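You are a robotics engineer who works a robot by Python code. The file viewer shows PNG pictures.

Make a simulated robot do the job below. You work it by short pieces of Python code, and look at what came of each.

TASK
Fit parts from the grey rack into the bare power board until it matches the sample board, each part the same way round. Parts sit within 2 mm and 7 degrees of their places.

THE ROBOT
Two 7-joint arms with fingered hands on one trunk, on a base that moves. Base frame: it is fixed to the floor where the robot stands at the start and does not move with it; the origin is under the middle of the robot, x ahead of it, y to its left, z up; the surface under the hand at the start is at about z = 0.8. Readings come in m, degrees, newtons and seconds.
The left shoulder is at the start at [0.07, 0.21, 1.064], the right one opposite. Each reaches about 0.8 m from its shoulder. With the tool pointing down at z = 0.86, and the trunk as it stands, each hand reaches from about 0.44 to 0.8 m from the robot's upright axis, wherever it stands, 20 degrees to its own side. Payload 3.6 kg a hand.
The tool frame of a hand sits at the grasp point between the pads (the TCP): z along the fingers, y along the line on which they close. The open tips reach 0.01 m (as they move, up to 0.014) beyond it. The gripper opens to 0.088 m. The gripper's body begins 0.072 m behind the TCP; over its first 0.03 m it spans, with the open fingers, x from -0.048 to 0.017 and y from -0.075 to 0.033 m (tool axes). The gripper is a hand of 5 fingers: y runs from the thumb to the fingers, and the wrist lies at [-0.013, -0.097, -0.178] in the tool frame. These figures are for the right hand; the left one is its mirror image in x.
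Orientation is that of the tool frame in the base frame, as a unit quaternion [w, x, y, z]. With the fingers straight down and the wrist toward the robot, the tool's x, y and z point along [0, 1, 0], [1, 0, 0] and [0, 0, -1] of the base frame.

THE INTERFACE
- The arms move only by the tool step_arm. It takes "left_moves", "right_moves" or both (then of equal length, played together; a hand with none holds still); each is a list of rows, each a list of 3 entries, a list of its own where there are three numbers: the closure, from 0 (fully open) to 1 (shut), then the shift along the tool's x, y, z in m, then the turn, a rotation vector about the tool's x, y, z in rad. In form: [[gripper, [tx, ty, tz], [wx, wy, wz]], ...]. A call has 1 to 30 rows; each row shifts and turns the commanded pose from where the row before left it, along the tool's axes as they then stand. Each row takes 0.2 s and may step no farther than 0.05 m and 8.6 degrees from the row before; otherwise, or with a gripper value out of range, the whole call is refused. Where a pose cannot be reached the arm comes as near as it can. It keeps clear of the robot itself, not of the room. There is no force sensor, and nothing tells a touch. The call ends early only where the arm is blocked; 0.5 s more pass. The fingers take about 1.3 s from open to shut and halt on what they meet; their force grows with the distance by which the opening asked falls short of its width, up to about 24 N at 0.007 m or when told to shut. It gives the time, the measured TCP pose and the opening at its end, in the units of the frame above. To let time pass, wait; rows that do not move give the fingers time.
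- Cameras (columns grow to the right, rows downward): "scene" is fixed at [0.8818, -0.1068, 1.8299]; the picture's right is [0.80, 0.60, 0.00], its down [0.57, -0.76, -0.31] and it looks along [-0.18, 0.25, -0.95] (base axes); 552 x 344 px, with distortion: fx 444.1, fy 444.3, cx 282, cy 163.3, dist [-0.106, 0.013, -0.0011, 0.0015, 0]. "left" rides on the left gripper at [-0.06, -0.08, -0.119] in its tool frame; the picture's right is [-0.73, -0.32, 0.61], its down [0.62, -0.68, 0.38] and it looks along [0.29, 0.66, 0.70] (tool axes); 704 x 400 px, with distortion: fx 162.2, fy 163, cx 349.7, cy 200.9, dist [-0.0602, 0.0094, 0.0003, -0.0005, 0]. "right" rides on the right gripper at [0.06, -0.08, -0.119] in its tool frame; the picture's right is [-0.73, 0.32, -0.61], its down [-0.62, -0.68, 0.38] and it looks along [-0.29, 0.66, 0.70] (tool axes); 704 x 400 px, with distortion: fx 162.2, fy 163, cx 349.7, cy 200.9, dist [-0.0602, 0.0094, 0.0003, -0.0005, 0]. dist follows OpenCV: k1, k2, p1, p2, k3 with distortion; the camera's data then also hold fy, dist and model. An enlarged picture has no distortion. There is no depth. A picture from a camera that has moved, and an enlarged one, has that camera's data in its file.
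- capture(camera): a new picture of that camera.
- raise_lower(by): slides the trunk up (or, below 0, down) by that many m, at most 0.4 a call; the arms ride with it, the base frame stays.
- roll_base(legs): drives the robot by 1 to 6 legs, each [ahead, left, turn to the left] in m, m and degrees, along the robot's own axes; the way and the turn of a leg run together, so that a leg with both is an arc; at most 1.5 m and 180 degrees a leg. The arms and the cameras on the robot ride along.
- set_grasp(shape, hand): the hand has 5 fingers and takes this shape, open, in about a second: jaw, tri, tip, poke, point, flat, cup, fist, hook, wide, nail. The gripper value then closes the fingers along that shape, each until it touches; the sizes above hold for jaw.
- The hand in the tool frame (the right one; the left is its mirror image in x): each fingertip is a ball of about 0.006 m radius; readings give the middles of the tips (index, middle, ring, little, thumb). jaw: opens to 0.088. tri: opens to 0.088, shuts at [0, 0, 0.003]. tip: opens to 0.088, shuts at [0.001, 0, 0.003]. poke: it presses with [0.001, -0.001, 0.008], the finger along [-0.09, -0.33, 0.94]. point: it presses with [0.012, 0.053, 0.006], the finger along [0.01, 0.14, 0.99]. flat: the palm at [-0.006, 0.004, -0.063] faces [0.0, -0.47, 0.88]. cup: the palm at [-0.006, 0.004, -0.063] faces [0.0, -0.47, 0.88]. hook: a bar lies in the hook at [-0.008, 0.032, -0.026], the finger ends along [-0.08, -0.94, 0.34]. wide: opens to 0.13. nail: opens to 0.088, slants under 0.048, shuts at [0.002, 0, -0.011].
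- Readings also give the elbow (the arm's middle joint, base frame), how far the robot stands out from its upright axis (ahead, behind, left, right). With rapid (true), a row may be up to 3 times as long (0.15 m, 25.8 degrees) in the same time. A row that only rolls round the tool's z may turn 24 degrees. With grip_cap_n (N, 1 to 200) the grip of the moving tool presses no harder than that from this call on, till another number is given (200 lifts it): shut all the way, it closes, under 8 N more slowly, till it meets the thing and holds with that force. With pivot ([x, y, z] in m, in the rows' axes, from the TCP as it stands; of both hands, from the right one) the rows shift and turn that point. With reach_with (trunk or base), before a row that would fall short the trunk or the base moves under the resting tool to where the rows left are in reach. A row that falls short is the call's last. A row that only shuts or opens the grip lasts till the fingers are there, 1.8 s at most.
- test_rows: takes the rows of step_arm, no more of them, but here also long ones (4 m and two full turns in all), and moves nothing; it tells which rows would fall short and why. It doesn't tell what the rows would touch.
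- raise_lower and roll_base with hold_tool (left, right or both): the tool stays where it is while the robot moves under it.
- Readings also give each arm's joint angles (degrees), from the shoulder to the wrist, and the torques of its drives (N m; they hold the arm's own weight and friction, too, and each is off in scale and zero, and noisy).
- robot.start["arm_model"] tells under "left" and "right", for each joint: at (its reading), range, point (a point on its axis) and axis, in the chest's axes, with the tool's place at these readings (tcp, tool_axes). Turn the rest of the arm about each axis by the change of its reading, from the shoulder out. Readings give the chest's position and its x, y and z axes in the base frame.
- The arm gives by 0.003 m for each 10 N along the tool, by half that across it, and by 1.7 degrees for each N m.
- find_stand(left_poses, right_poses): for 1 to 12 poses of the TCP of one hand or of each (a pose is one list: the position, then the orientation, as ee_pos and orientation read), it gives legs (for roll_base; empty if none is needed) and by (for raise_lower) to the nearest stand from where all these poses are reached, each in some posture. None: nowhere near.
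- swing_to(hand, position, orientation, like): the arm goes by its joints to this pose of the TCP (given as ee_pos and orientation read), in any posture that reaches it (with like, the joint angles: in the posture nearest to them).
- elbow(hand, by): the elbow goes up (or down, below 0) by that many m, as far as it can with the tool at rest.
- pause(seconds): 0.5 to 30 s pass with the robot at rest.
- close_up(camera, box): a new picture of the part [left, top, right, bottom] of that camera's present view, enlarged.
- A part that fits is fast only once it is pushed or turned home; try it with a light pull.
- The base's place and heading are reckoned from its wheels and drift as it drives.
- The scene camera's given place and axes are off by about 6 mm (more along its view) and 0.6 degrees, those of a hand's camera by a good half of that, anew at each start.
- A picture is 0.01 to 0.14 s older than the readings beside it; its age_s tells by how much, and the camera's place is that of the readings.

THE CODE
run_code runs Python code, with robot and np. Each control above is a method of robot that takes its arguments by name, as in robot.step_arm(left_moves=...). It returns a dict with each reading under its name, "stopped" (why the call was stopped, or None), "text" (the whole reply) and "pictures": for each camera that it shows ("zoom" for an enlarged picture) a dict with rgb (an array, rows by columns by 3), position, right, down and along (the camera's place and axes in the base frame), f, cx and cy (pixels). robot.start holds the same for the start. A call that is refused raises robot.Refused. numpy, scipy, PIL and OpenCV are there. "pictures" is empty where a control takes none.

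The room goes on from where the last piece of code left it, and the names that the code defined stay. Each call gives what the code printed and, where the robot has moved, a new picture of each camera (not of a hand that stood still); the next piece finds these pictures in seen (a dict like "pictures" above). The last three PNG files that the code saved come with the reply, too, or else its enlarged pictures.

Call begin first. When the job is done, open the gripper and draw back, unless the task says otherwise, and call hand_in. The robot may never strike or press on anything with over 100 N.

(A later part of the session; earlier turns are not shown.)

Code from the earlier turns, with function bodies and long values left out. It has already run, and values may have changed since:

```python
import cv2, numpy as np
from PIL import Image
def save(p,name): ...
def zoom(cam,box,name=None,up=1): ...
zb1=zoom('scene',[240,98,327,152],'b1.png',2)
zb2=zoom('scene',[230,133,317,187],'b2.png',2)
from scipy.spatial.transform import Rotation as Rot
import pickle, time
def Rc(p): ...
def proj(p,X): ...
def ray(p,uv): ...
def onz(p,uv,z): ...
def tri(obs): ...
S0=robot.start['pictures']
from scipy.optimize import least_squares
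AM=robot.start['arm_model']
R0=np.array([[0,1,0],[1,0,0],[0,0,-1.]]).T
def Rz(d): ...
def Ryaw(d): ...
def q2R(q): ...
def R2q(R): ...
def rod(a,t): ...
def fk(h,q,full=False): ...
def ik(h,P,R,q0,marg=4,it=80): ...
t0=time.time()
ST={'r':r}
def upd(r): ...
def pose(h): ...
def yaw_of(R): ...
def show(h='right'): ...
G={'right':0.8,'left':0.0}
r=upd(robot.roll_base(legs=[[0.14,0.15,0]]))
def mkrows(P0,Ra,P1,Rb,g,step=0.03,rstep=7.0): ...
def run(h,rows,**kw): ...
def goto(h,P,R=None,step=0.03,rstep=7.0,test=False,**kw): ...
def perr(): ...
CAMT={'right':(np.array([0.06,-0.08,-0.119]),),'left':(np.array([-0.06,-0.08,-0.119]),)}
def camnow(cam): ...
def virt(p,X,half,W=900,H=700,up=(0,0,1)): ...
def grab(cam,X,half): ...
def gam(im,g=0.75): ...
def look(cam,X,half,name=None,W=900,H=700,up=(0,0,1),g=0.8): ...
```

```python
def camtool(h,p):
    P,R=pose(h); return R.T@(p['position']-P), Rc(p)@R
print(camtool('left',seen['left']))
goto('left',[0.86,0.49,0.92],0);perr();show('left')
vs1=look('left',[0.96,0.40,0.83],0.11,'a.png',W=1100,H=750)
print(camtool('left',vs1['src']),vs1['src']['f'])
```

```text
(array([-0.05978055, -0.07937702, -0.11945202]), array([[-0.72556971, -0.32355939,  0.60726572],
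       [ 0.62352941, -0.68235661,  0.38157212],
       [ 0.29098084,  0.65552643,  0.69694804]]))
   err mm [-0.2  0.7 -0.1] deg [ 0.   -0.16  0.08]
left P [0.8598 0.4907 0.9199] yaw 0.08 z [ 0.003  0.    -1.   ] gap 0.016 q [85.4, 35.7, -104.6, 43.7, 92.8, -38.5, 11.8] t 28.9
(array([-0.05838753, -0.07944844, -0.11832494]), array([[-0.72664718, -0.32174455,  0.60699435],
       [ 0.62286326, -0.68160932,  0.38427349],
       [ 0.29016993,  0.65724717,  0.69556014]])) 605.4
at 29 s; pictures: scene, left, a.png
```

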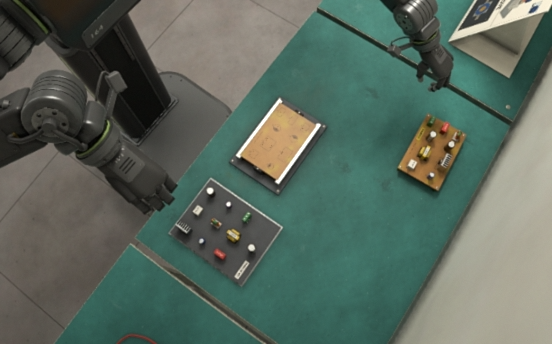

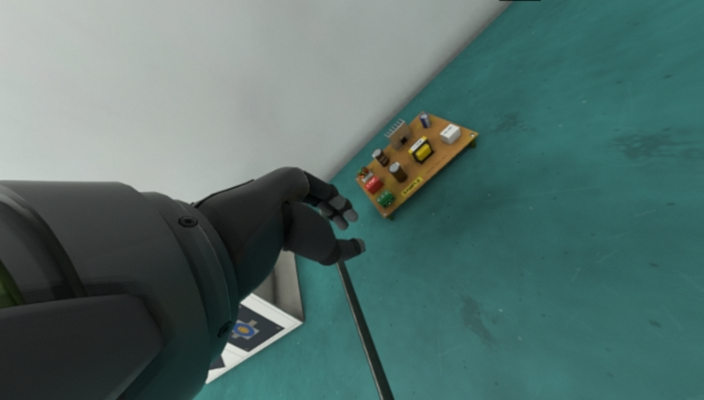

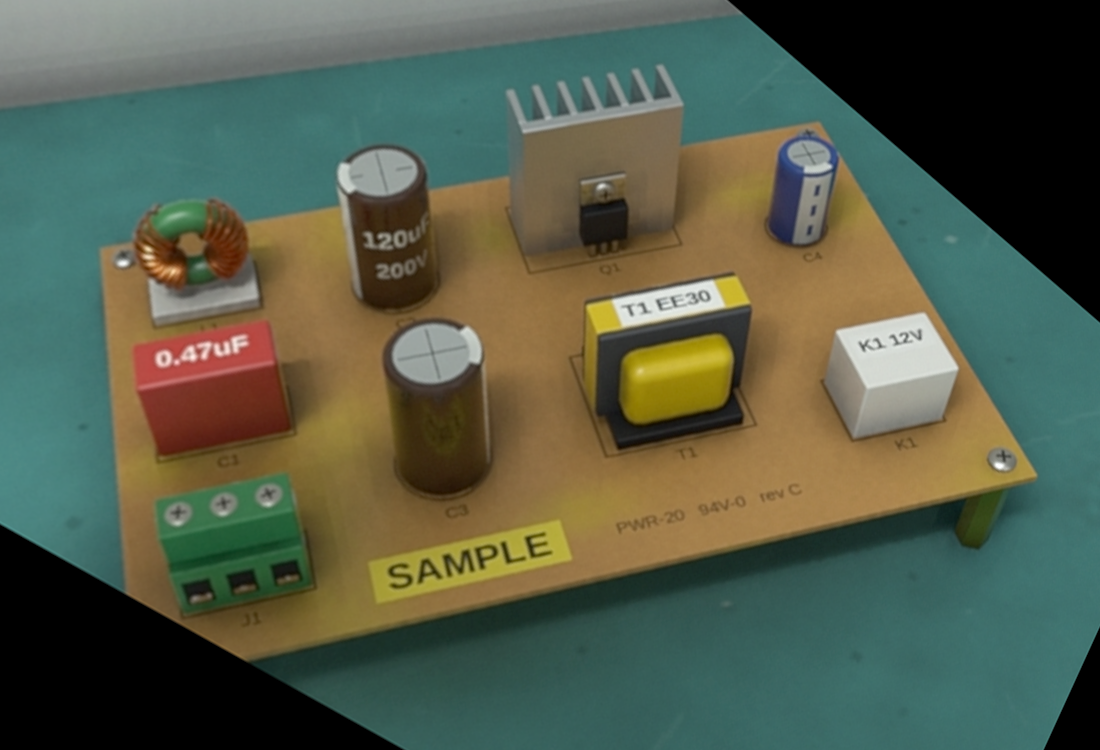

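```python
def topview(p,c,z,hw,hh,res=0.0002,ang=0):
    # image: right = -y, up = +x
    W=int(2*hw/res);H=int(2*hh/res)
    uu,vv=np.meshgrid(np.arange(W),np.arange(H))
    A=Rz(ang)
    def to(u,v): return np.array([c[0],c[1],z])+np.stack([-(np.asarray(v)-(H-1)/2)*res,-(np.asarray(u)-(W-1)/2)*res,0*np.asarray(u)],-1)@A.T
    m=proj(p,to(uu.ravel(),vv.ravel())).astype(np.float32)
    return cv2.remap(p['rgb'],m[:,0].reshape(H,W),m[:,1].reshape(H,W),cv2.INTER_CUBIC),to
def blob(p,uv,rad):
    im=p['rgb'][:,:,0].astype(float);u,v=uv
    for it in range(4):
        x0,y0=int(round(u)),int(round(v));R_=int(rad+3)
        if x0-R_<0 or y0-R_<0 or x0+R_>=im.shape[1] or y0+R_>=im.shape[0]: return None
        s=im[y0-R_:y0+R_+1,x0-R_:x0+R_+1];yy,xx=np.mgrid[y0-R_:y0+R_+1,x0-R_:x0+R_+1]
        m=np.hypot(xx-u,yy-v)<=rad
        bg=np.percentile(s[m],75);mn=s[m].min()
        if mn>0.7*bg: return None
        w=np.clip((0.7*bg+0.3*mn)-s,0,None)*m
        u,v=(w*xx).sum()/w.sum(),(w*yy).sum()/w.sum()
    return np.array([u,v])
hp1={'J1':[(542,158),(520,187),(498,217)],'C1':[(703,240),(639,327)],'L1':[(824,351),(862,375),(795,390),(834,414)],'C3':[(482,370),(460,400)],'C2':[(695,507),(673,537)]}
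hp2={'T1':[(473,72),(458,92),(443,111),(428,131),(413,152),(543,147),(528,167),(513,187)],'K1':[(296,232),(259,281),(339,260),(326,276)],'Q1':[(719,214),(669,243),(662,254),(654,264),(642,320)],'C4':[(506,419),(527,433)]}
HS={}
for p,hp in [(zb1,hp1),(zb2,hp2)]:
    for k,l in hp.items():
        HS[k]=np.array([onz(p,blob(p,((u-0.5)/2,(v-0.5)/2),3.6),0.83)[0] for u,v in l])
d=HS['T1'][0]-HS['T1'][4];d2=HS['C1'][0]-HS['C1'][1];d3=HS['Q1'][0]-HS['Q1'][4]
print([np.degrees(np.arctan2(-x[0],x[1])) for x in (d,d2,d3)])
cb=onz(zb1,[[510/2,65/2],[972/2,357/2]],0.83);cb2=onz(zb2,[[130/2,288/2],[603/2,601/2]],0.83)
print(cb,cb2)
angB=np.degrees(np.arctan2(-(cb[0]-cb2[0]+cb[1]-cb2[1])[0],(cb[0]-cb2[0]+cb[1]-cb2[1])[1]));cB=np.r_[cb,cb2].mean(0);print(angB,cB)
HB={k:(v-cB)@Rz(angB) for k,v in HS.items()}
for k,v in HB.items(): print(k,np.round(v[:,:2]*1e3,2).tolist())
upd(robot.set_grasp(shape='tri',hand='right'))
goto('right',[0.66,-0.14,0.93],30,test=True)
goto('right',[0.66,-0.14,0.93],30);perr();show()
```

```text
[np.float64(2.155242277274143), np.float64(2.175381078877468), np.float64(2.1659697386094194)]
[[0.58933768 0.2776113  0.83      ]
 [0.69765978 0.28125444 0.83      ]] [[0.59570995 0.11000152 0.83      ]
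 [0.70374106 0.11429136 0.83      ]]
2.131692190454645 [0.64661212 0.19578966 0.83      ]
J1 [[-38.04, 71.1], [-37.97, 63.51], [-37.96, 55.98]]
C1 [[-2.37, 74.56], [-2.35, 52.34]]
L1 [[29.75, 68.4], [38.67, 68.4], [29.77, 58.48], [38.68, 58.45]]
C3 [[-22.16, 27.66], [-22.14, 20.25]]
C2 [[27.3, 27.6], [27.32, 20.19]]
T1 [[-26.25, -11.53], [-26.23, -16.46], [-26.24, -21.39], [-26.24, -26.32], [-26.24, -31.25], [-6.47, -16.48], [-6.47, -21.42], [-6.46, -26.37]]
K1 [[-35.12, -56.92], [-35.11, -68.77], [-25.23, -56.93], [-25.24, -60.87]]
Q1 [[28.61, -8.64], [24.17, -18.94], [24.16, -21.45], [24.16, -23.95], [28.63, -34.3]]
C4 [[18.74, -64.89], [23.69, -64.9]]
every row is in reach
right fingertips at the last pose, as now bent (base frame): [[0.7, -0.11, 0.926], [0.708, -0.121, 0.926], [0.667, -0.161, 0.973], [0.671, -0.17, 0.978], [0.618, -0.165, 0.928]]
   err mm [ 1.9  0.2 -2.3] deg [ 0.06  0.1  -0.1 ]
right P [ 0.6619 -0.1398  0.9277] yaw 29.90 z [-0.002  0.001 -1.   ] gap 0.0192 q [99.0, 68.7, -117.3, 106.0, 81.0, -34.2, 11.0] t 32.8
at 33 s; pictures: scene, right
```

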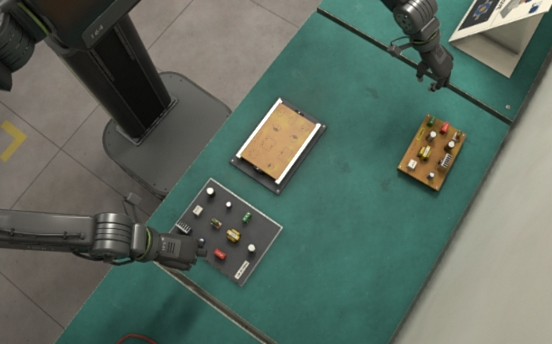

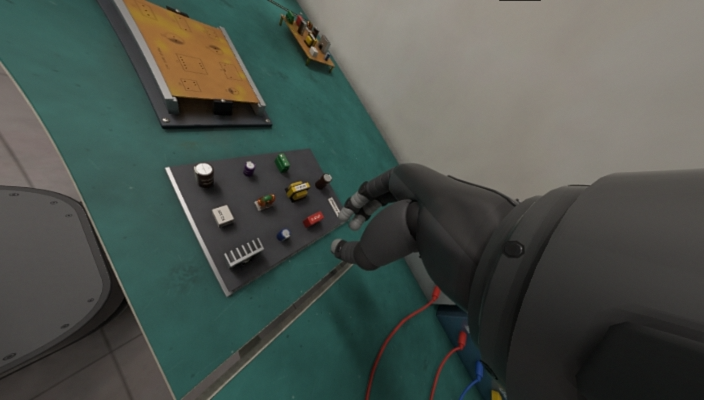

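```python
SC=1.0122
HB={k:v*SC for k,v in HB.items()}
HALL=np.concatenate(list(HB.values()))
for k,v in HB.items(): print(k,np.round(v[:,:2]*1e3,2).tolist())
va1=look('right',[0.62,-0.05,0.815],0.085,'a.png',W=1100,H=750,g=0.65)
va2=look('right',[0.71,-0.05,0.815],0.085,'b.png',W=1100,H=750,g=0.65)
print(camtool('right',va1['src'])[0],camtool('right',va2['src'])[0],camtool('right',seen['right'])[0])
```

```text
J1 [[-38.5, 71.97], [-38.44, 64.28], [-38.42, 56.66]]
C1 [[-2.4, 75.47], [-2.38, 52.98]]
L1 [[30.12, 69.23], [39.14, 69.23], [30.14, 59.19], [39.16, 59.16]]
C3 [[-22.43, 28.0], [-22.41, 20.5]]
C2 [[27.64, 27.93], [27.66, 20.44]]
T1 [[-26.57, -11.67], [-26.55, -16.67], [-26.56, -21.65], [-26.56, -26.64], [-26.56, -31.64], [-6.55, -16.68], [-6.55, -21.68], [-6.54, -26.69]]
K1 [[-35.55, -57.61], [-35.54, -69.61], [-25.54, -57.63], [-25.55, -61.62]]
Q1 [[28.96, -8.74], [24.46, -19.17], [24.46, -21.71], [24.45, -24.24], [28.97, -34.72]]
C4 [[18.97, -65.68], [23.98, -65.69]]
[ 0.05886992 -0.0796684  -0.12131863] [ 0.05886992 -0.0796684  -0.12131863] [ 0.05886992 -0.0796684  -0.12131863]
at 33 s; pictures: a.png, b.png
```

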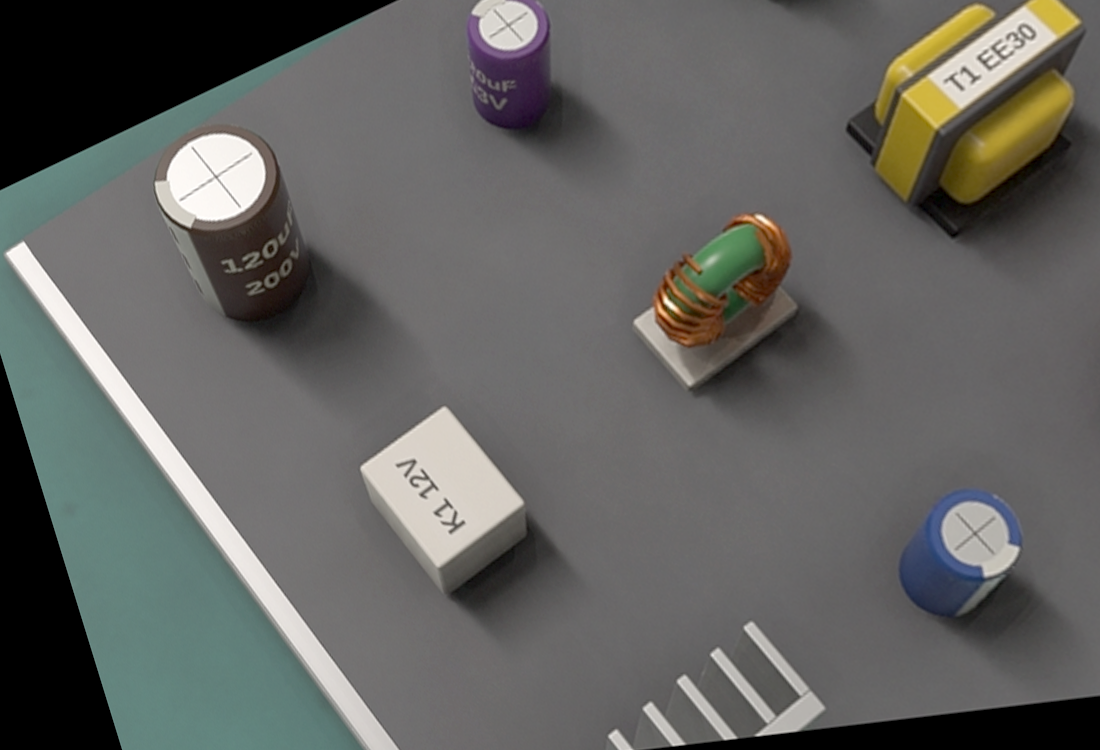

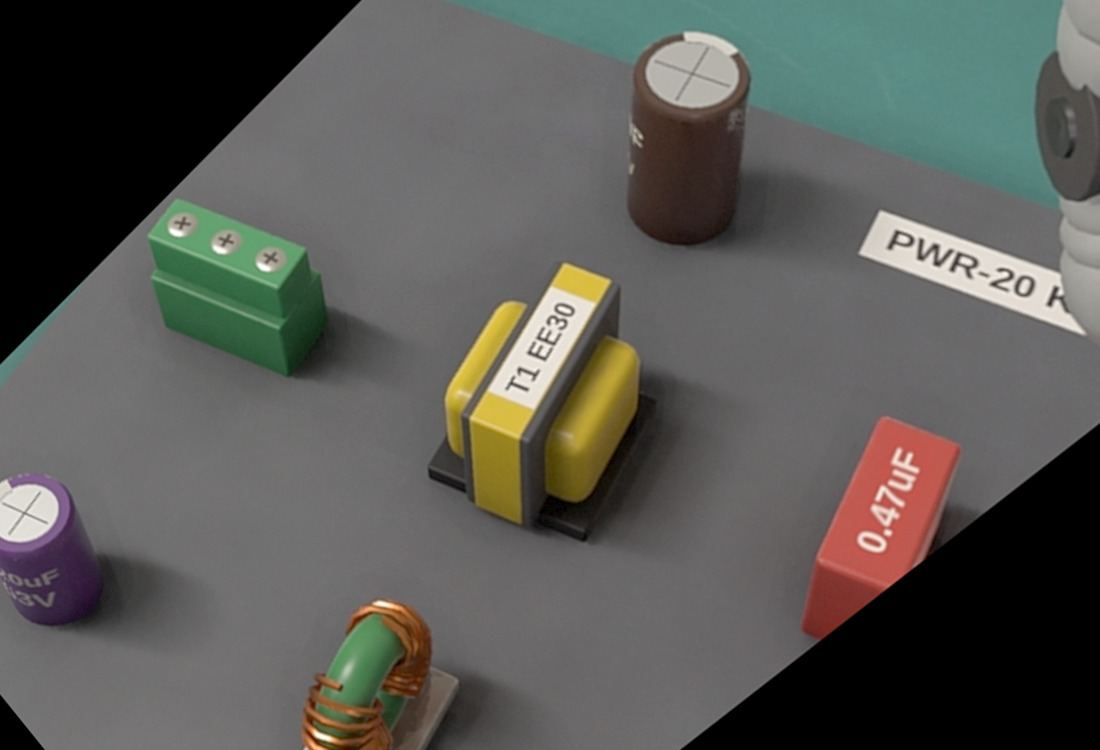

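```python
from scipy import ndimage as ndi
# board pose in robot frame (first guess)
zB=1.8299-SC*(1.8299-0.83)
TB={'R':Rz(angB),'t':S0['scene']['position']+(cB-S0['scene']['position'])*SC}
print(TB['t'])
def b2w(X): return np.atleast_2d(X)@TB['R'].T+TB['t']
def w2b(X): return (np.atleast_2d(X)-TB['t'])@TB['R']
def setcam(p,pos,M):
    q=dict(p);q['position']=np.array(pos);q['right'],q['down'],q['along']=M;return q
def cam2b(p): return setcam(p,w2b(p['position'])[0],Rc(p)@TB['R'])
RES=0.0002
def holes_in(pb):
    # pb: picture with camera in board frame; returns board-plane xy of dark spots
    im,to=topview(pb,(0,0),0,0.105,0.075,RES)
    r_=im[:,:,0].astype(np.float32);b_=im[:,:,2].astype(np.float32)
    bg=cv2.medianBlur(im[:,:,0],31).astype(np.float32);bb=cv2.medianBlur(im[:,:,2],31).astype(np.float32);gg=cv2.medianBlur(im[:,:,1],31).astype(np.float32)
    ok=(bg>1.25*bb)&(bg>gg*1.05)&(bg>35)
    rel=cv2.GaussianBlur(r_,(0,0),1.0)/np.maximum(bg,1)
    lab,n=ndi.label((rel<0.58)&ok);out=[]
    for i,sl in enumerate(ndi.find_objects(lab)):
        m=lab[sl]==i+1;a=m.sum()
        if a<12 or a>170 or max(m.shape)>19 or a<0.45*m.size: continue
        s2=tuple(slice(max(0,s.start-2),s.stop+2) for s in sl)
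        mm=ndi.binary_dilation(lab[s2]==i+1,iterations=2)
        w=np.clip(0.75-rel[s2],0,0.45)*mm
        yy,xx=np.mgrid[s2]
        out.append(to((w*xx).sum()/w.sum(),(w*yy).sum()/w.sum()))
    return np.array(out).reshape(-1,3)
def match(D,maxs=0.012,angs=np.arange(-1.5,1.51,0.5),tol=0.0011):
    best=(0,0,None)
    for a in angs:
        H=HALL@Rz(a).T
        dd=(D[:,None,:2]-H[None,:,:2]).reshape(-1,2);c=dd[np.linalg.norm(dd,axis=1)<maxs]
        for s in c:
            e=np.linalg.norm(D[:,None,:2]-H[None,:,:2]-s,axis=2);m=e.min(1);sc=np.clip(1-(m/tol)**2,0,None).sum()
            if sc>best[0]: best=(sc,a,(np.where(m<tol)[0],e.argmin(1)[m<tol]))
    return best[2]
def solvecam(pics,obs,M0,pos0,wp=0.003,wr=0.5):
    def f(x):
        M=M0@Rot.from_rotvec(x[3:]).as_matrix();pos=pos0+x[:3]
        r=[((proj(setcam(p,pos,M),X)-uv)*900/p['f']/0.3).ravel() for p,(X,uv) in zip(pics,obs) if len(X)]
        return np.concatenate(r+[x[:3]/wp,x[3:]/np.radians(wr)])
    s=least_squares(f,np.zeros(6),loss='soft_l1',x_scale=[1e-3]*3+[5e-3]*3);x=s.x
    return pos0+x[:3],M0@Rot.from_rotvec(x[3:]).as_matrix(),0.3*np.sqrt(np.mean(s.fun[:-6]**2))
def locate(pics,pos0,M0,maxs=0.012):
    pos,M=pos0,M0
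    for it in range(3):
        Ds=[holes_in(setcam(p,pos,M)) for p in pics];D=np.concatenate(Ds);idx=np.concatenate([[i]*len(d) for i,d in enumerate(Ds)]).astype(int)
        if it==0: a,b=match(D,maxs)
        else:
            e=np.linalg.norm(D[:,None,:2]-HALL[None,:,:2],axis=2);m=e.min(1);tol=0.001 if it==1 else 0.0004;a=np.where(m<tol)[0];b=e.argmin(1)[m<tol]
        obs=[(HALL[b[idx[a]==i]],proj(setcam(p,pos,M),D[a[idx[a]==i]]) if (idx[a]==i).any() else np.zeros((0,2))) for i,p in enumerate(pics)]
        pos,M,rms=solvecam(pics,obs,M0,pos0,0.005,1.0)
    return pos,M,rms,len(set(b)),obs
def boardshots(h):
    return [grab(h,b2w([0,y,0])[0],0.052) for y in (0.045,-0.042)]
CAL={'right':[],'left':[]}
CMD={}
def calshot(h):
    pics=boardshots(h);pb=cam2b(pics[0])
    pos,M,rms,n,obs=locate(pics,pb['position'],Rc(pb))
    P,R=pose(h)
    CAL[h].append(dict(pos=pos,M=M,P=P,R=R,cp=pics[0]['position'],cM=Rc(pics[0]),q=ST['r'][h+'_joint angles'],cmd=CMD.get(h),chest=ST['r']['chest position'],cax=ST['r']['chest axes']))
    print(h,'n',n,'rms %.2f'%rms,'dpos',np.round((pos-pb['position'])*1e3,2),'drot',np.round(np.degrees(Rot.from_matrix(M.T@Rc(pb)).as_rotvec()),2))
    return pics
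def cgo(h,P,R=None,step=0.03,rstep=7.0,**kw):
    P0,Ra=CMD[h]
    if R is None:R=Ra
    elif np.isscalar(R):R=Ryaw(R)
    P=np.array(P,float)
    r=run(h,mkrows(P0,Ra,P,R,G[h],step,rstep),**kw);CMD[h]=(P,R)
    P1,R1=pose(h);ST['err']=(P1-P,np.degrees(Rot.from_matrix(R1@R.T).as_rotvec()))
    return r
CMD['right']=pose('right')
cgo('right',[0.68,0.10,0.93],0);perr();pics=calshot('right')
for d in [[0.002,0,0],[0,0.002,0],[0,0,-0.002],[0.0005,0,0],[0,0.0005,0]]:
    cgo('right',CMD['right'][0]+d);perr();calshot('right')
    print('   moved',np.round(TB['R']@(CAL['right'][-1]['pos']-CAL['right'][-2]['pos'])*1e3,2), 'rot',np.round(np.degrees(Rot.from_matrix(CAL['right'][-1]['M'].T@CAL['right'][-2]['M']).as_rotvec()),2))
save(pics[0],'a.png')
```

```text
[0.64374282 0.19948125 0.81780122]
   err mm [-2.   1.   2.1] deg [ 0.24 -0.08  0.08]
right n 2 rms 0.02 dpos [-2.39  2.47  1.01] drot [0.28 0.41 2.16]
   err mm [-0.2 -0.4  2.4] deg [ 0.24 -0.08  0.16]
right n 4 rms 0.58 dpos [-14.62  -1.31  -3.93] drot [-1.05 -2.96 -0.11]
   moved [-8.98 -3.74 -7.15] rot [-1.31 -3.41 -2.3 ]
   err mm [ 0.7 -0.5  2.8] deg [ 0.24 -0.08  0.08]
right n 5 rms 0.84 dpos [-18.05   0.35  -5.25] drot [-1.43 -3.87 -0.37]
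   moved [-2.29  3.03 -1.32] rot [-0.33 -0.91 -0.25]
   err mm [0.  0.5 1.6] deg [ 0.24 -0.08  0.08]
right n 3 rms 0.68 dpos [-2.28  2.49  0.78] drot [0.16 0.5  2.14]
   moved [15.98  2.73  4.74] rot [1.47 4.39 2.53]
   err mm [-0.7  0.3  1.6] deg [ 0.24 -0.08  0.16]
right n 3 rms 0.65 dpos [-2.05  2.82  0.38] drot [0.18 0.47 2.16]
   moved [-0.08  0.14 -0.31] rot [ 0.02 -0.04  0.03]
   err mm [-0.6 -0.1  2.3] deg [ 0.24 -0.08  0.08]
right n 3 rms 0.60 dpos [-1.16  0.35 -1.42] drot [ 1.19  0.73 -1.41]
   moved [ 0.78 -1.24 -3.8 ] rot [ 0.96  0.32 -3.71]
at 39 s; pictures: scene, right, a.png
```

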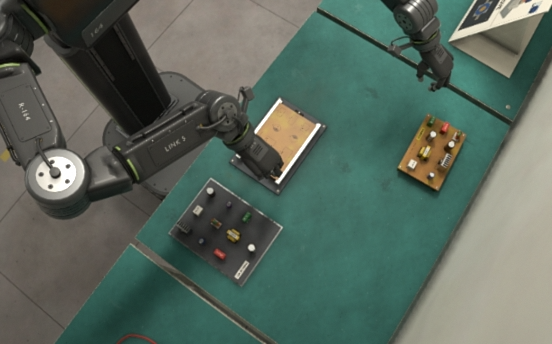

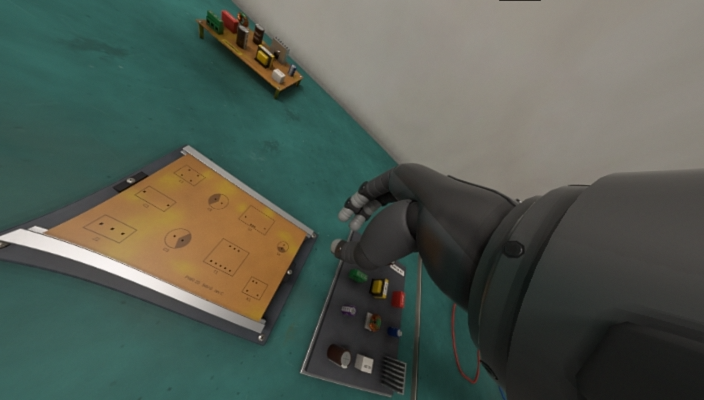

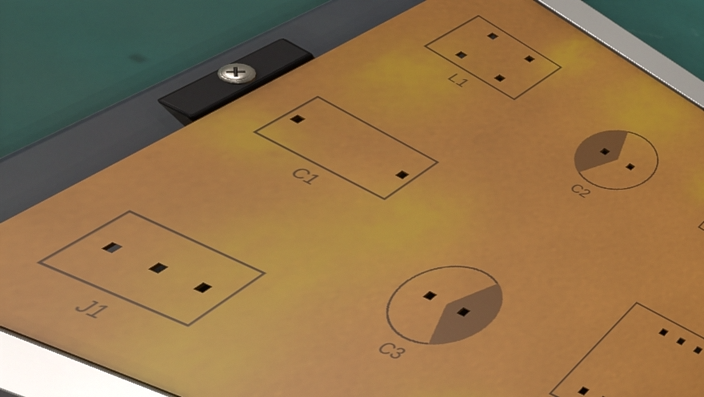

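```python
ims=[]
for p in pics:
    pb=cam2b(p);im,to=topview(pb,(0,0),0,0.105,0.075,RES);im=im.copy()
    D=holes_in(pb);print(len(D),p['f'])
    def b2px(X): return np.stack([-X[:,1]/RES+(im.shape[1]-1)/2,-X[:,0]/RES+(im.shape[0]-1)/2],1)
    for u in b2px(D): cv2.circle(im,tuple(int(x) for x in u),9,(0,255,0),1)
    for u in b2px(HALL): cv2.circle(im,tuple(int(x) for x in u),3,(0,0,255),-1)
    ims.append(im)
Image.fromarray(ims[0]).save('a.png');Image.fromarray(ims[1]).save('b.png')
```

```text
17 623.1
23 692.0
at 39 s; pictures: a.png, b.png
```

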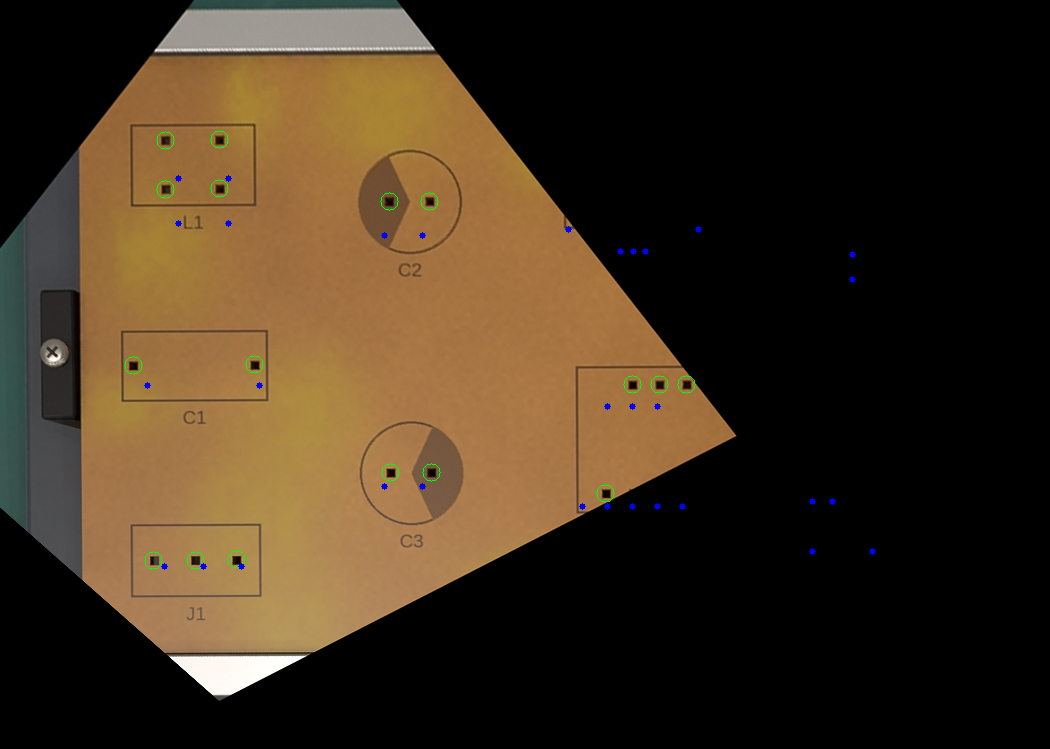

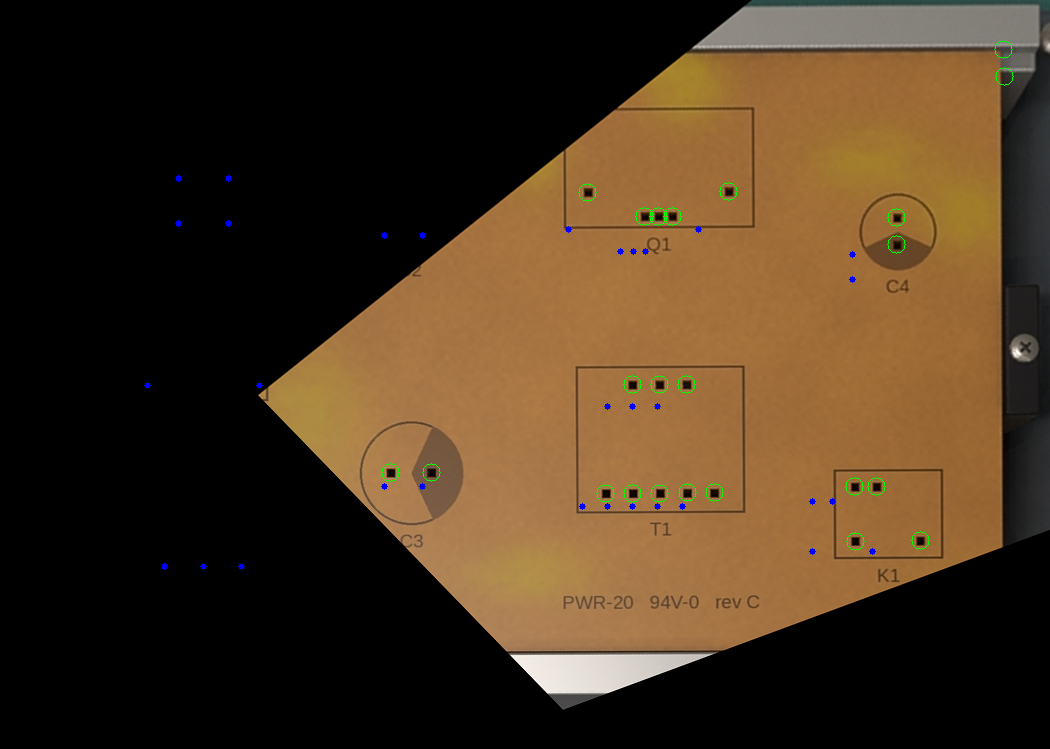

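```python
def match(D,maxs=0.012,angs=np.arange(-1.5,1.51,0.75),tol=0.0012,scs=np.arange(0.95,1.051,0.0125)):
    best=(0,0,None)
    for sc_ in scs:
      for a in angs:
        H=sc_*HALL@Rz(a).T
        dd=(D[:,None,:2]-H[None,:,:2]);c=dd.reshape(-1,2);c=c[np.linalg.norm(c,axis=1)<maxs]
        if not len(c): continue
        e=np.linalg.norm(dd[None]-c[:,None,None,:],axis=3);m=e.min(2);s=np.clip(1-(m/tol)**2,0,None).sum(1);i=s.argmax()
        if s[i]>best[0]: best=(s[i],a,(np.where(m[i]<tol)[0],e[i].argmin(1)[m[i]<tol]))
    return best[2]
TB['t'][2]=0.835
CAL={'right':[],'left':[]}
pics=calshot('right')
for d in [[0.002,0,0],[0,0.002,0],[0,0,-0.002],[0.0005,0,0],[0,0.0005,0],[-0.0005,0,0],[0,-0.0005,0]]:
    cgo('right',CMD['right'][0]+d);perr();calshot('right')
    print('   moved',np.round(TB['R']@(CAL['right'][-1]['pos']-CAL['right'][-2]['pos'])*1e3,2), 'rot',np.round(np.degrees(Rot.from_matrix(CAL['right'][-1]['M'].T@CAL['right'][-2]['M']).as_rotvec()),2))
```

```text
right n 32 rms 0.33 dpos [-0.4   4.    0.69] drot [ 0.21  0.26 -0.21]
   err mm [-0.7 -0.8  0. ] deg [ 0.24 -0.08  0.16]
right n 32 rms 0.37 dpos [-0.35  5.39 -0.18] drot [ 0.18  0.43 -0.33]
   moved [ 1.29 -0.01 -0.97] rot [0.01 0.03 0.02]
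   err mm [0.5 0.9 0.4] deg [ 0.24 -0.08  0.16]
right n 32 rms 0.33 dpos [-0.06  5.28 -0.46] drot [ 0.17  0.25 -0.31]
   moved [ 0.79  1.6  -0.58] rot [-0.04 -0.   -0.01]
   err mm [-1.2 -1.2  0.7] deg [ 0.24 -0.08  0.16]
right n 32 rms 0.37 dpos [-0.36  5.09 -0.06] drot [ 0.19  0.34 -0.3 ]
   moved [ 0.41  0.2  -1.51] rot [ 0.05 -0.01 -0.  ]
   err mm [-1.8 -1.2  0.5] deg [ 0.24 -0.08  0.16]
right n 32 rms 0.33 dpos [-0.24  5.17 -0.22] drot [ 0.17  0.34 -0.32]
   moved [ 0.02  0.08 -0.36] rot [-0.02 -0.   -0.01]
   err mm [-0.4 -0.3  0.8] deg [ 0.24 -0.08  0.08]
right n 32 rms 0.34 dpos [-0.22  5.3  -0.93] drot [ 0.08  0.33 -0.35]
   moved [-0.18  0.33  0.09] rot [ 0.   -0.01  0.  ]
   err mm [ 0.  -0.1  0.9] deg [ 0.24 -0.08  0.08]
right n 32 rms 0.41 dpos [-0.31  5.61 -0.82] drot [ 0.07  0.34 -0.35]
   moved [-0.1   0.61  0.21] rot [-0.01  0.   -0.  ]
   err mm [-0.3  0.2  1.1] deg [ 0.24 -0.08  0.16]
right n 32 rms 0.33 dpos [-0.04  5.74 -0.99] drot [ 0.09  0.36 -0.35]
   moved [-0.14 -0.16  0.03] rot [0.02 0.02 0.02]
at 42 s; pictures: scene, 082_zoom.png, 084_zoom.png, 085_zoom.png
```

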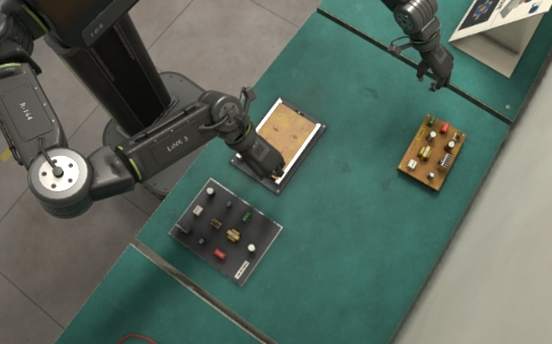

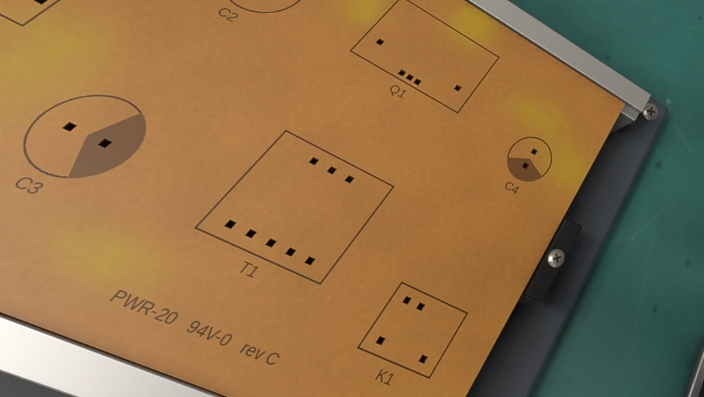

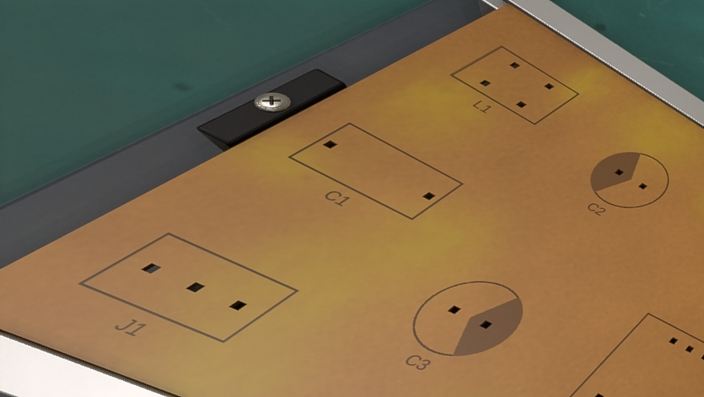

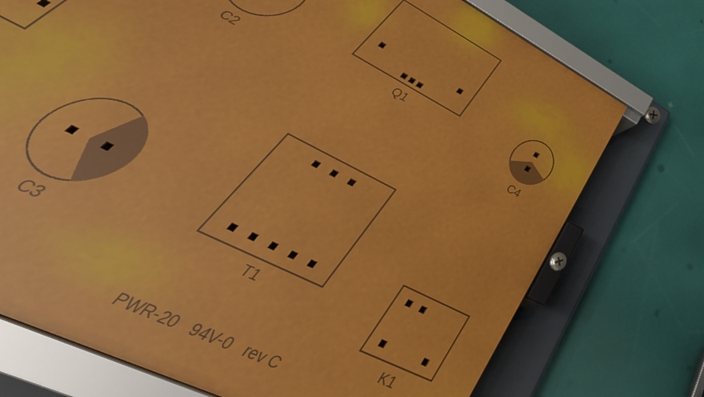

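```python
def mv(): print('   moved',np.round(TB['R']@(CAL['right'][-1]['pos']-CAL['right'][-2]['pos'])*1e3,2), 'rot',np.round(np.degrees(Rot.from_matrix(CAL['right'][-1]['M'].T@CAL['right'][-2]['M']).as_rotvec()),2))
def wait(s=0.5): return upd(robot.pause(seconds=s))
wait(1.5);calshot('right');mv()
cgo('right',CMD['right'][0]+[0,0,0.01]);calshot('right');mv();wait(1.0);calshot('right');mv()
cgo('right',CMD['right'][0]+[0,0,-0.01]);calshot('right');mv();wait(1.0);calshot('right');mv()
CAL['right']=CAL['right'][-1:]
for P,y in [([0.66,0.15,0.90],0),([0.62,0.12,0.92],-35),([0.70,0.16,0.92],30),([0.70,0.22,0.92],60),([0.66,0.25,0.91],95),([0.62,0.25,0.92],120)]:
    cgo('right',P,y);wait();perr();show();pics=calshot('right')
save(pics[0],'a.png')
```

```text
right n 32 rms 0.40 dpos [-0.32  5.69 -0.89] drot [ 0.05  0.34 -0.35]
   moved [-0.38 -0.27  0.29] rot [-0.04 -0.02 -0.01]
right n 32 rms 0.33 dpos [0.09 5.17 0.32] drot [ 0.08  0.26 -0.28]
   moved [ 0.23 -0.01  9.31] rot [ 0.04 -0.05 -0.02]
right n 32 rms 0.33 dpos [0.19 5.13 0.68] drot [ 0.08  0.28 -0.28]
   moved [ 0.1  -0.03  0.46] rot [-0.01  0.03  0.01]
right n 32 rms 0.39 dpos [-1.8   4.81  0.09] drot [ 0.19  0.3  -0.35]
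   moved [ 0.63  0.11 -9.59] rot [-0.01  0.07  0.02]
right n 32 rms 0.42 dpos [-1.85  4.81 -0.43] drot [ 0.2   0.28 -0.34]
   moved [-0.15 -0.   -0.62] rot [ 0.01 -0.05 -0.01]
   err mm [-0.6  1.7  1.5] deg [0.16 0.   0.08]
right P [0.66   0.151  0.9005] yaw 0.16 z [ 0.003  0.003 -1.   ] gap 0.0192 q [87.5, 18.1, -109.8, 101.9, 43.6, -71.5, 98.5] t 49.0
right n 31 rms 0.29 dpos [-1.16  6.24 -0.72] drot [ 0.22  0.36 -0.31]
   err mm [ 1.4  0.8 -0.3] deg [-0.15 -0.21 -0.13]
right P [0.6211 0.1212 0.9202] yaw -35.23 z [ 0.002 -0.004 -1.   ] gap 0.0192 q [105.1, 7.1, -123.8, 106.1, 68.1, -81.7, 138.2] t 51.2
right n 32 rms 0.31 dpos [-2.17  2.32 -0.24] drot [ 0.47  0.2  -0.37]
   err mm [ 0.3 -1.   1.5] deg [ 0.14 -0.21 -0.16]
right P [0.7003 0.159  0.9213] yaw 29.84 z [ 0.004  0.002 -1.   ] gap 0.0192 q [103.1, 16.5, -124.8, 93.9, 60.6, -36.1, 69.3] t 54.3
right n 32 rms 0.30 dpos [-1.15  6.58 -0.57] drot [ 0.03  0.27 -0.36]
   err mm [-2.   0.   0.7] deg [ 0.22 -0.06  0.09]
right P [0.6979 0.2203 0.9205] yaw 60.20 z [ 0.002  0.001 -1.   ] gap 0.0192 q [94.9, 12.0, -115.4, 79.4, 94.9, -29.9, 7.3] t 56.4
right n 32 rms 0.23 dpos [-2.    8.72  0.16] drot [-0.1   0.2  -0.27]
   err mm [-0.3 -0.1  0.2] deg [ 0.12 -0.22  0.27]
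right P [0.6596 0.2497 0.9103] yaw 95.04 z [ 0.002  0.002 -1.   ] gap 0.0192 q [82.3, 8.7, -98.2, 68.9, 112.2, -49.5, -46.1] t 58.5
right n 32 rms 0.25 dpos [-2.93 10.06 -0.72] drot [-0.37  0.05 -0.31]
   err mm [0.5 2.  1.9] deg [-0.02 -0.36 -0.2 ]
right P [0.6201 0.252  0.922 ] yaw 120.13 z [ 0.007 -0.002 -1.   ] gap 0.0192 q [80.7, 5.9, -93.6, 67.0, 117.3, -65.0, -68.7] t 60.5
right n 32 rms 0.34 dpos [-3.83 10.31  0.46] drot [-0.53 -0.17 -0.28]
at 60 s; pictures: scene, right, a.png
```

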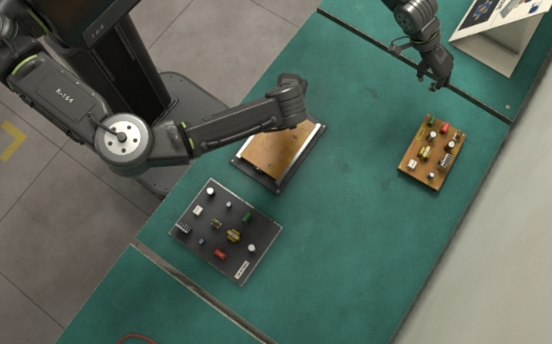

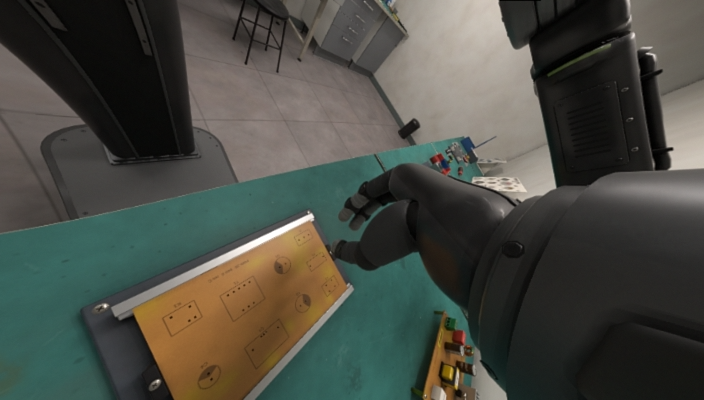

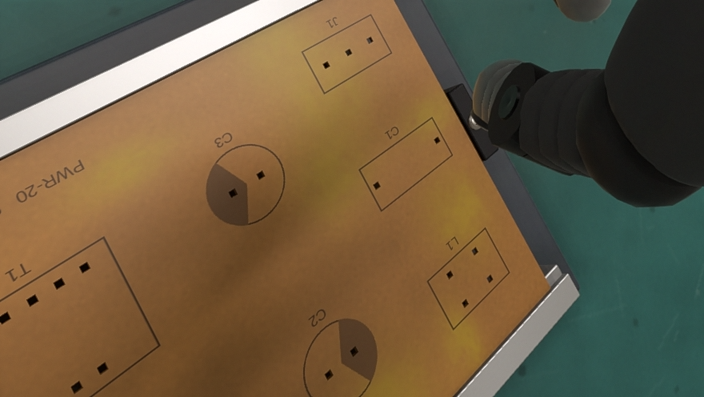

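```python
def tilt(yaw,rx=0,ry=0): return Ryaw(yaw)@Rot.from_euler('xy',[rx,ry],degrees=True).as_matrix()
for P,R in [([0.68,0.22,0.93],tilt(70,22,0)),([0.68,0.20,0.93],tilt(60,-25,0)),([0.68,0.16,0.93],tilt(40,0,22)),([0.70,0.16,0.93],tilt(40,0,-22)),([0.69,0.12,0.92],tilt(20,0,0))]:
    cgo('right',P,R);wait(1.0);perr();pics=calshot('right')
def handeye(h,fixB=False,C=None):
    C=C or CAL[h];t0,M0=CAMT[h]
    def unpack(x): return t0+x[:3],M0@Rot.from_rotvec(x[3:6]).as_matrix(),TB['t']+x[6:9],Rot.from_rotvec(x[9:12]).as_matrix()@TB['R']
    def f(x,raw=False):
        t,M,tb,Rb=unpack(x);out=[]
        for c in C:
            P=(c['P']+c['cmd'][0]*3)/4; R=(Rot.from_matrix([c['R'],c['cmd'][1]]).mean([1,2])).as_matrix()
            e=(Rb@c['pos']+tb)-(P+R@t)
            er=Rot.from_matrix((c['M']@Rb.T).T@(M@R.T)).as_rotvec()
            out.append(np.r_[e*1e3,np.degrees(er)] if raw else np.r_[e/0.0005,np.degrees(er)/0.12])
        if raw: return np.array(out)
        return np.r_[np.concatenate(out),x[:3]/0.005,x[6:]*(1e5 if fixB else 1)]
    s=least_squares(f,np.zeros(12),loss='soft_l1',x_scale=1e-3)
    print(np.round(f(s.x,True),2));return unpack(s.x)
t,M,tb,Rb=handeye('right');print(t,tb,Rot.from_matrix(Rb).as_euler('xyz',degrees=True))
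```

```text
err mm [0.3 0.2 1.6] deg [-0.02 -0.07  0.3 ]
right n 32 rms 0.15 dpos [-3.15  7.42 -0.56] drot [-0.13  0.03 -0.3 ]
   err mm [-0.5 -0.5  0.8] deg [ 0.03  0.12 -0.01]
right n 31 rms 0.29 dpos [-1.6   9.11  0.65] drot [-0.07  0.32 -0.27]
   err mm [ 0.1 -1.3  1.9] deg [0.13 0.04 0.36]
right n 32 rms 0.19 dpos [-1.56  9.67 -0.63] drot [-0.22  0.55 -0.22]
   err mm [ 0.1 -0.6  1.9] deg [ 0.2  -0.22  0.17]
right n 32 rms 0.31 dpos [-0.12  7.59  1.17] drot [ 0.06  0.13 -0.32]
   err mm [ 0.8 -0.3  2.1] deg [ 0.09 -0.07 -0.05]
right n 32 rms 0.33 dpos [-0.38  7.2  -0.91] drot [ 0.05  0.22 -0.28]
[[-0.17 -0.37 -0.18  0.14  0.06  0.06]
 [ 0.03  0.23  0.29  0.1   0.04  0.03]
 [ 0.28  0.65 -0.48 -0.15  0.04 -0.06]
 [ 0.46  0.03 -0.18 -0.02 -0.1  -0.09]
 [-0.5  -0.07 -0.4   0.18 -0.02  0.06]
 [-0.2   0.32 -0.5  -0.07  0.04 -0.04]
 [-0.13  1.61  0.45 -0.2  -0.08 -0.04]
 [ 0.33 -0.86  0.07  0.16  0.03  0.08]
 [-0.32 -0.04 -0.1  -0.07  0.02 -0.08]
 [-0.08 -0.67  0.68 -0.01  0.06  0.08]
 [-0.08 -0.22  0.3   0.08 -0.15  0.14]
 [ 0.58  0.07  0.15 -0.12 -0.03 -0.06]]
[ 0.05860151 -0.07605274 -0.11589899] [0.6465607  0.1926647  0.83015787] [-0.08863064  0.16599449  1.93700368]
at 75 s; pictures: scene, right, 142_zoom.png, 145_zoom.png, 146_zoom.png
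```

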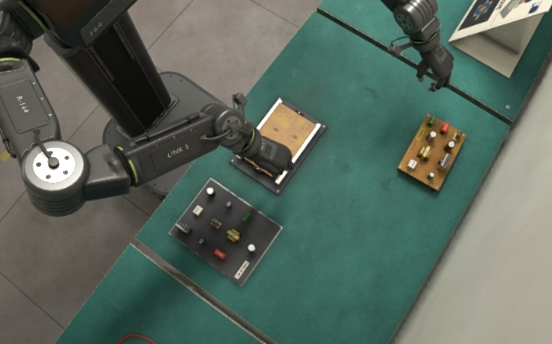

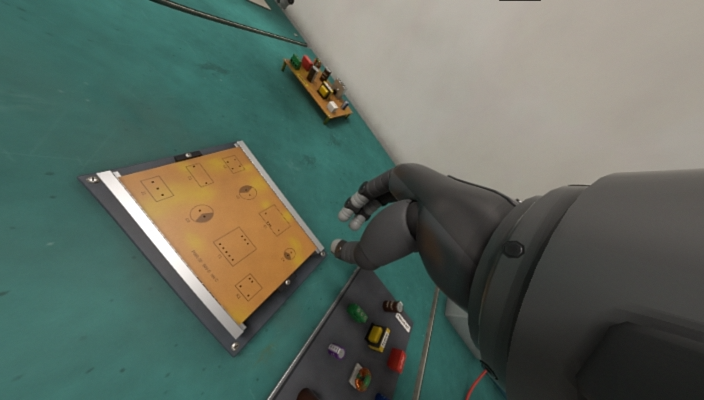

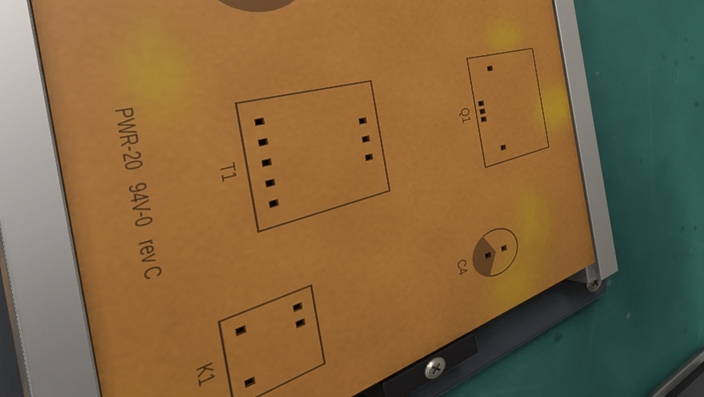

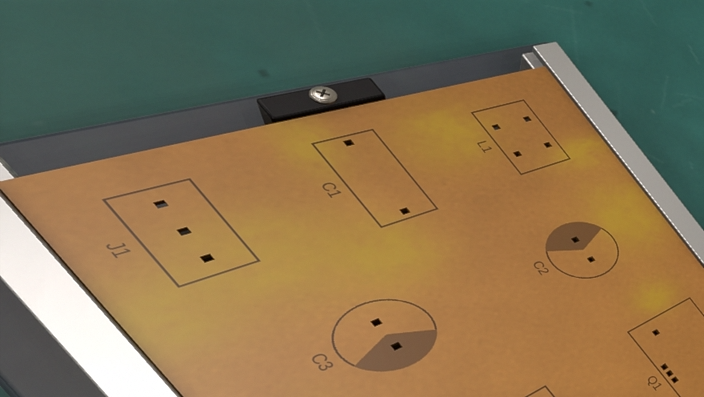

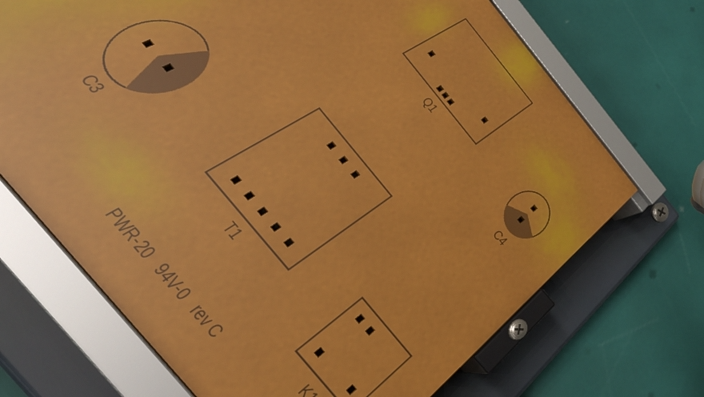

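```python
CAMT['right']=(t,M);TB={'R':Rz(Rot.from_matrix(Rb).as_euler('xyz',degrees=True)[2]),'t':tb}
def camnow(cam):
    p=dict(S0[cam]);p.pop('rgb')
    if cam!='scene':
        P,R=CMD[cam] if cam in CMD else pose(cam)
        if np.linalg.norm(P-pose(cam)[0])>0.006: P,R=pose(cam)
        t,M=CAMT[cam];p['position']=P+R@t;p['right'],p['down'],p['along']=M@R.T
    elif 'scene' in CAMT:
        p['position']=CAMT['scene'][0];p['right'],p['down'],p['along']=CAMT['scene'][1]
    return p
_grab=grab
def grab(cam,X,half):
    p=_grab(cam,X,half);c=camnow(cam);return setcam(p,c['position'],Rc(c))
def tips(h='right'):
    P,R=CMD[h];return P+np.array(ST['r'][h+'_fingertips'])@R.T
def drawtips(v,h='right',im=None):
    im=gam(v['rgb']) if im is None else im
    for X in tips(h)[[0,1,4]]:
        u=proj(v,X)[0];d=(X-v['position'])@v['along'];cv2.circle(im,(int(u[0]),int(u[1])),int(0.006*v['f']/d),(255,255,0),1,cv2.LINE_AA)
    return im
v=look('right',CMD['right'][0],0.04);Image.fromarray(drawtips(v)).save('a.png')
cgo('right',[0.68,-0.08,0.93],45)
CMD['left']=pose('left')
for P,R in [([0.72,0.34,0.94],tilt(-20)),([0.70,0.28,0.93],tilt(0,0,0)),([0.70,0.24,0.93],tilt(-50,0,0)),([0.68,0.18,0.93],tilt(-85,0,0)),([0.69,0.24,0.93],tilt(-50,20,0)),([0.69,0.26,0.93],tilt(-40,-22,0)),([0.69,0.26,0.93],tilt(-40,0,20)),([0.69,0.26,0.93],tilt(-40,0,-20))]:
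    cgo('left',P,R);wait(1.0);perr()
    try: pics=calshot('left')
    except Exception as e: print('fail',e)
t,M,_,_=handeye('left',True);print(t)
```

```text
err mm [-2.3 -2.1  0.9] deg [ 0.29 -0.22  0.21]
left n 32 rms 0.27 dpos [-7.5  -5.72 -1.64] drot [0.65 0.02 0.11]
   err mm [-4.4 -2.7  0. ] deg [ 0.08 -0.24  0.  ]
left n 32 rms 0.25 dpos [-7.33 -5.64 -3.53] drot [ 0.28 -0.08  0.04]
   err mm [-3.3  0.5 -1.6] deg [-0.14 -0.29  0.13]
left n 32 rms 0.16 dpos [-8.81 -0.75 -3.42] drot [ 0.27 -0.2   0.23]
   err mm [-2.8 -1.3 -1. ] deg [-0.23 -0.01  0.27]
left n 32 rms 0.21 dpos [-6.75  1.91 -3.71] drot [0.11 0.05 0.24]
   err mm [-3.7  1.   0.2] deg [ 0.14 -0.04  0.27]
left n 32 rms 0.18 dpos [-9.15 -0.75 -1.49] drot [0.67 0.01 0.2 ]
   err mm [-4.3 -1.1  1.1] deg [ 0.07  0.12 -0.01]
left n 32 rms 0.21 dpos [-7.38 -1.44 -2.89] drot [0.37 0.13 0.16]
   err mm [-3.3  1.   1.6] deg [ 0.11 -0.16  0.21]
left n 32 rms 0.21 dpos [-7.77 -0.52 -2.47] drot [0.36 0.05 0.26]
   err mm [-3.4  0.4  0.7] deg [ 0.03 -0.15  0.23]
left n 32 rms 0.16 dpos [-8.55 -2.24 -0.76] drot [ 0.46 -0.07  0.07]
[[-0.41 -0.8   0.98  0.22 -0.04 -0.02]
 [-1.96  1.03 -0.79 -0.01 -0.25 -0.07]
 [-0.26 -0.56 -0.16 -0.04 -0.06  0.04]
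 [ 0.53 -1.81 -0.63 -0.1   0.29  0.04]
 [-0.22 -0.92 -0.43  0.24  0.1   0.09]
 [-0.06  1.39  0.89  0.03  0.03 -0.04]
 [-0.44  0.17  1.9  -0.01  0.13  0.  ]
 [ 0.16 -0.08 -0.42  0.08 -0.06 -0.02]]
[-0.06585925 -0.08300863 -0.11820547]
at 100 s; pictures: scene, right, left, a.png
```

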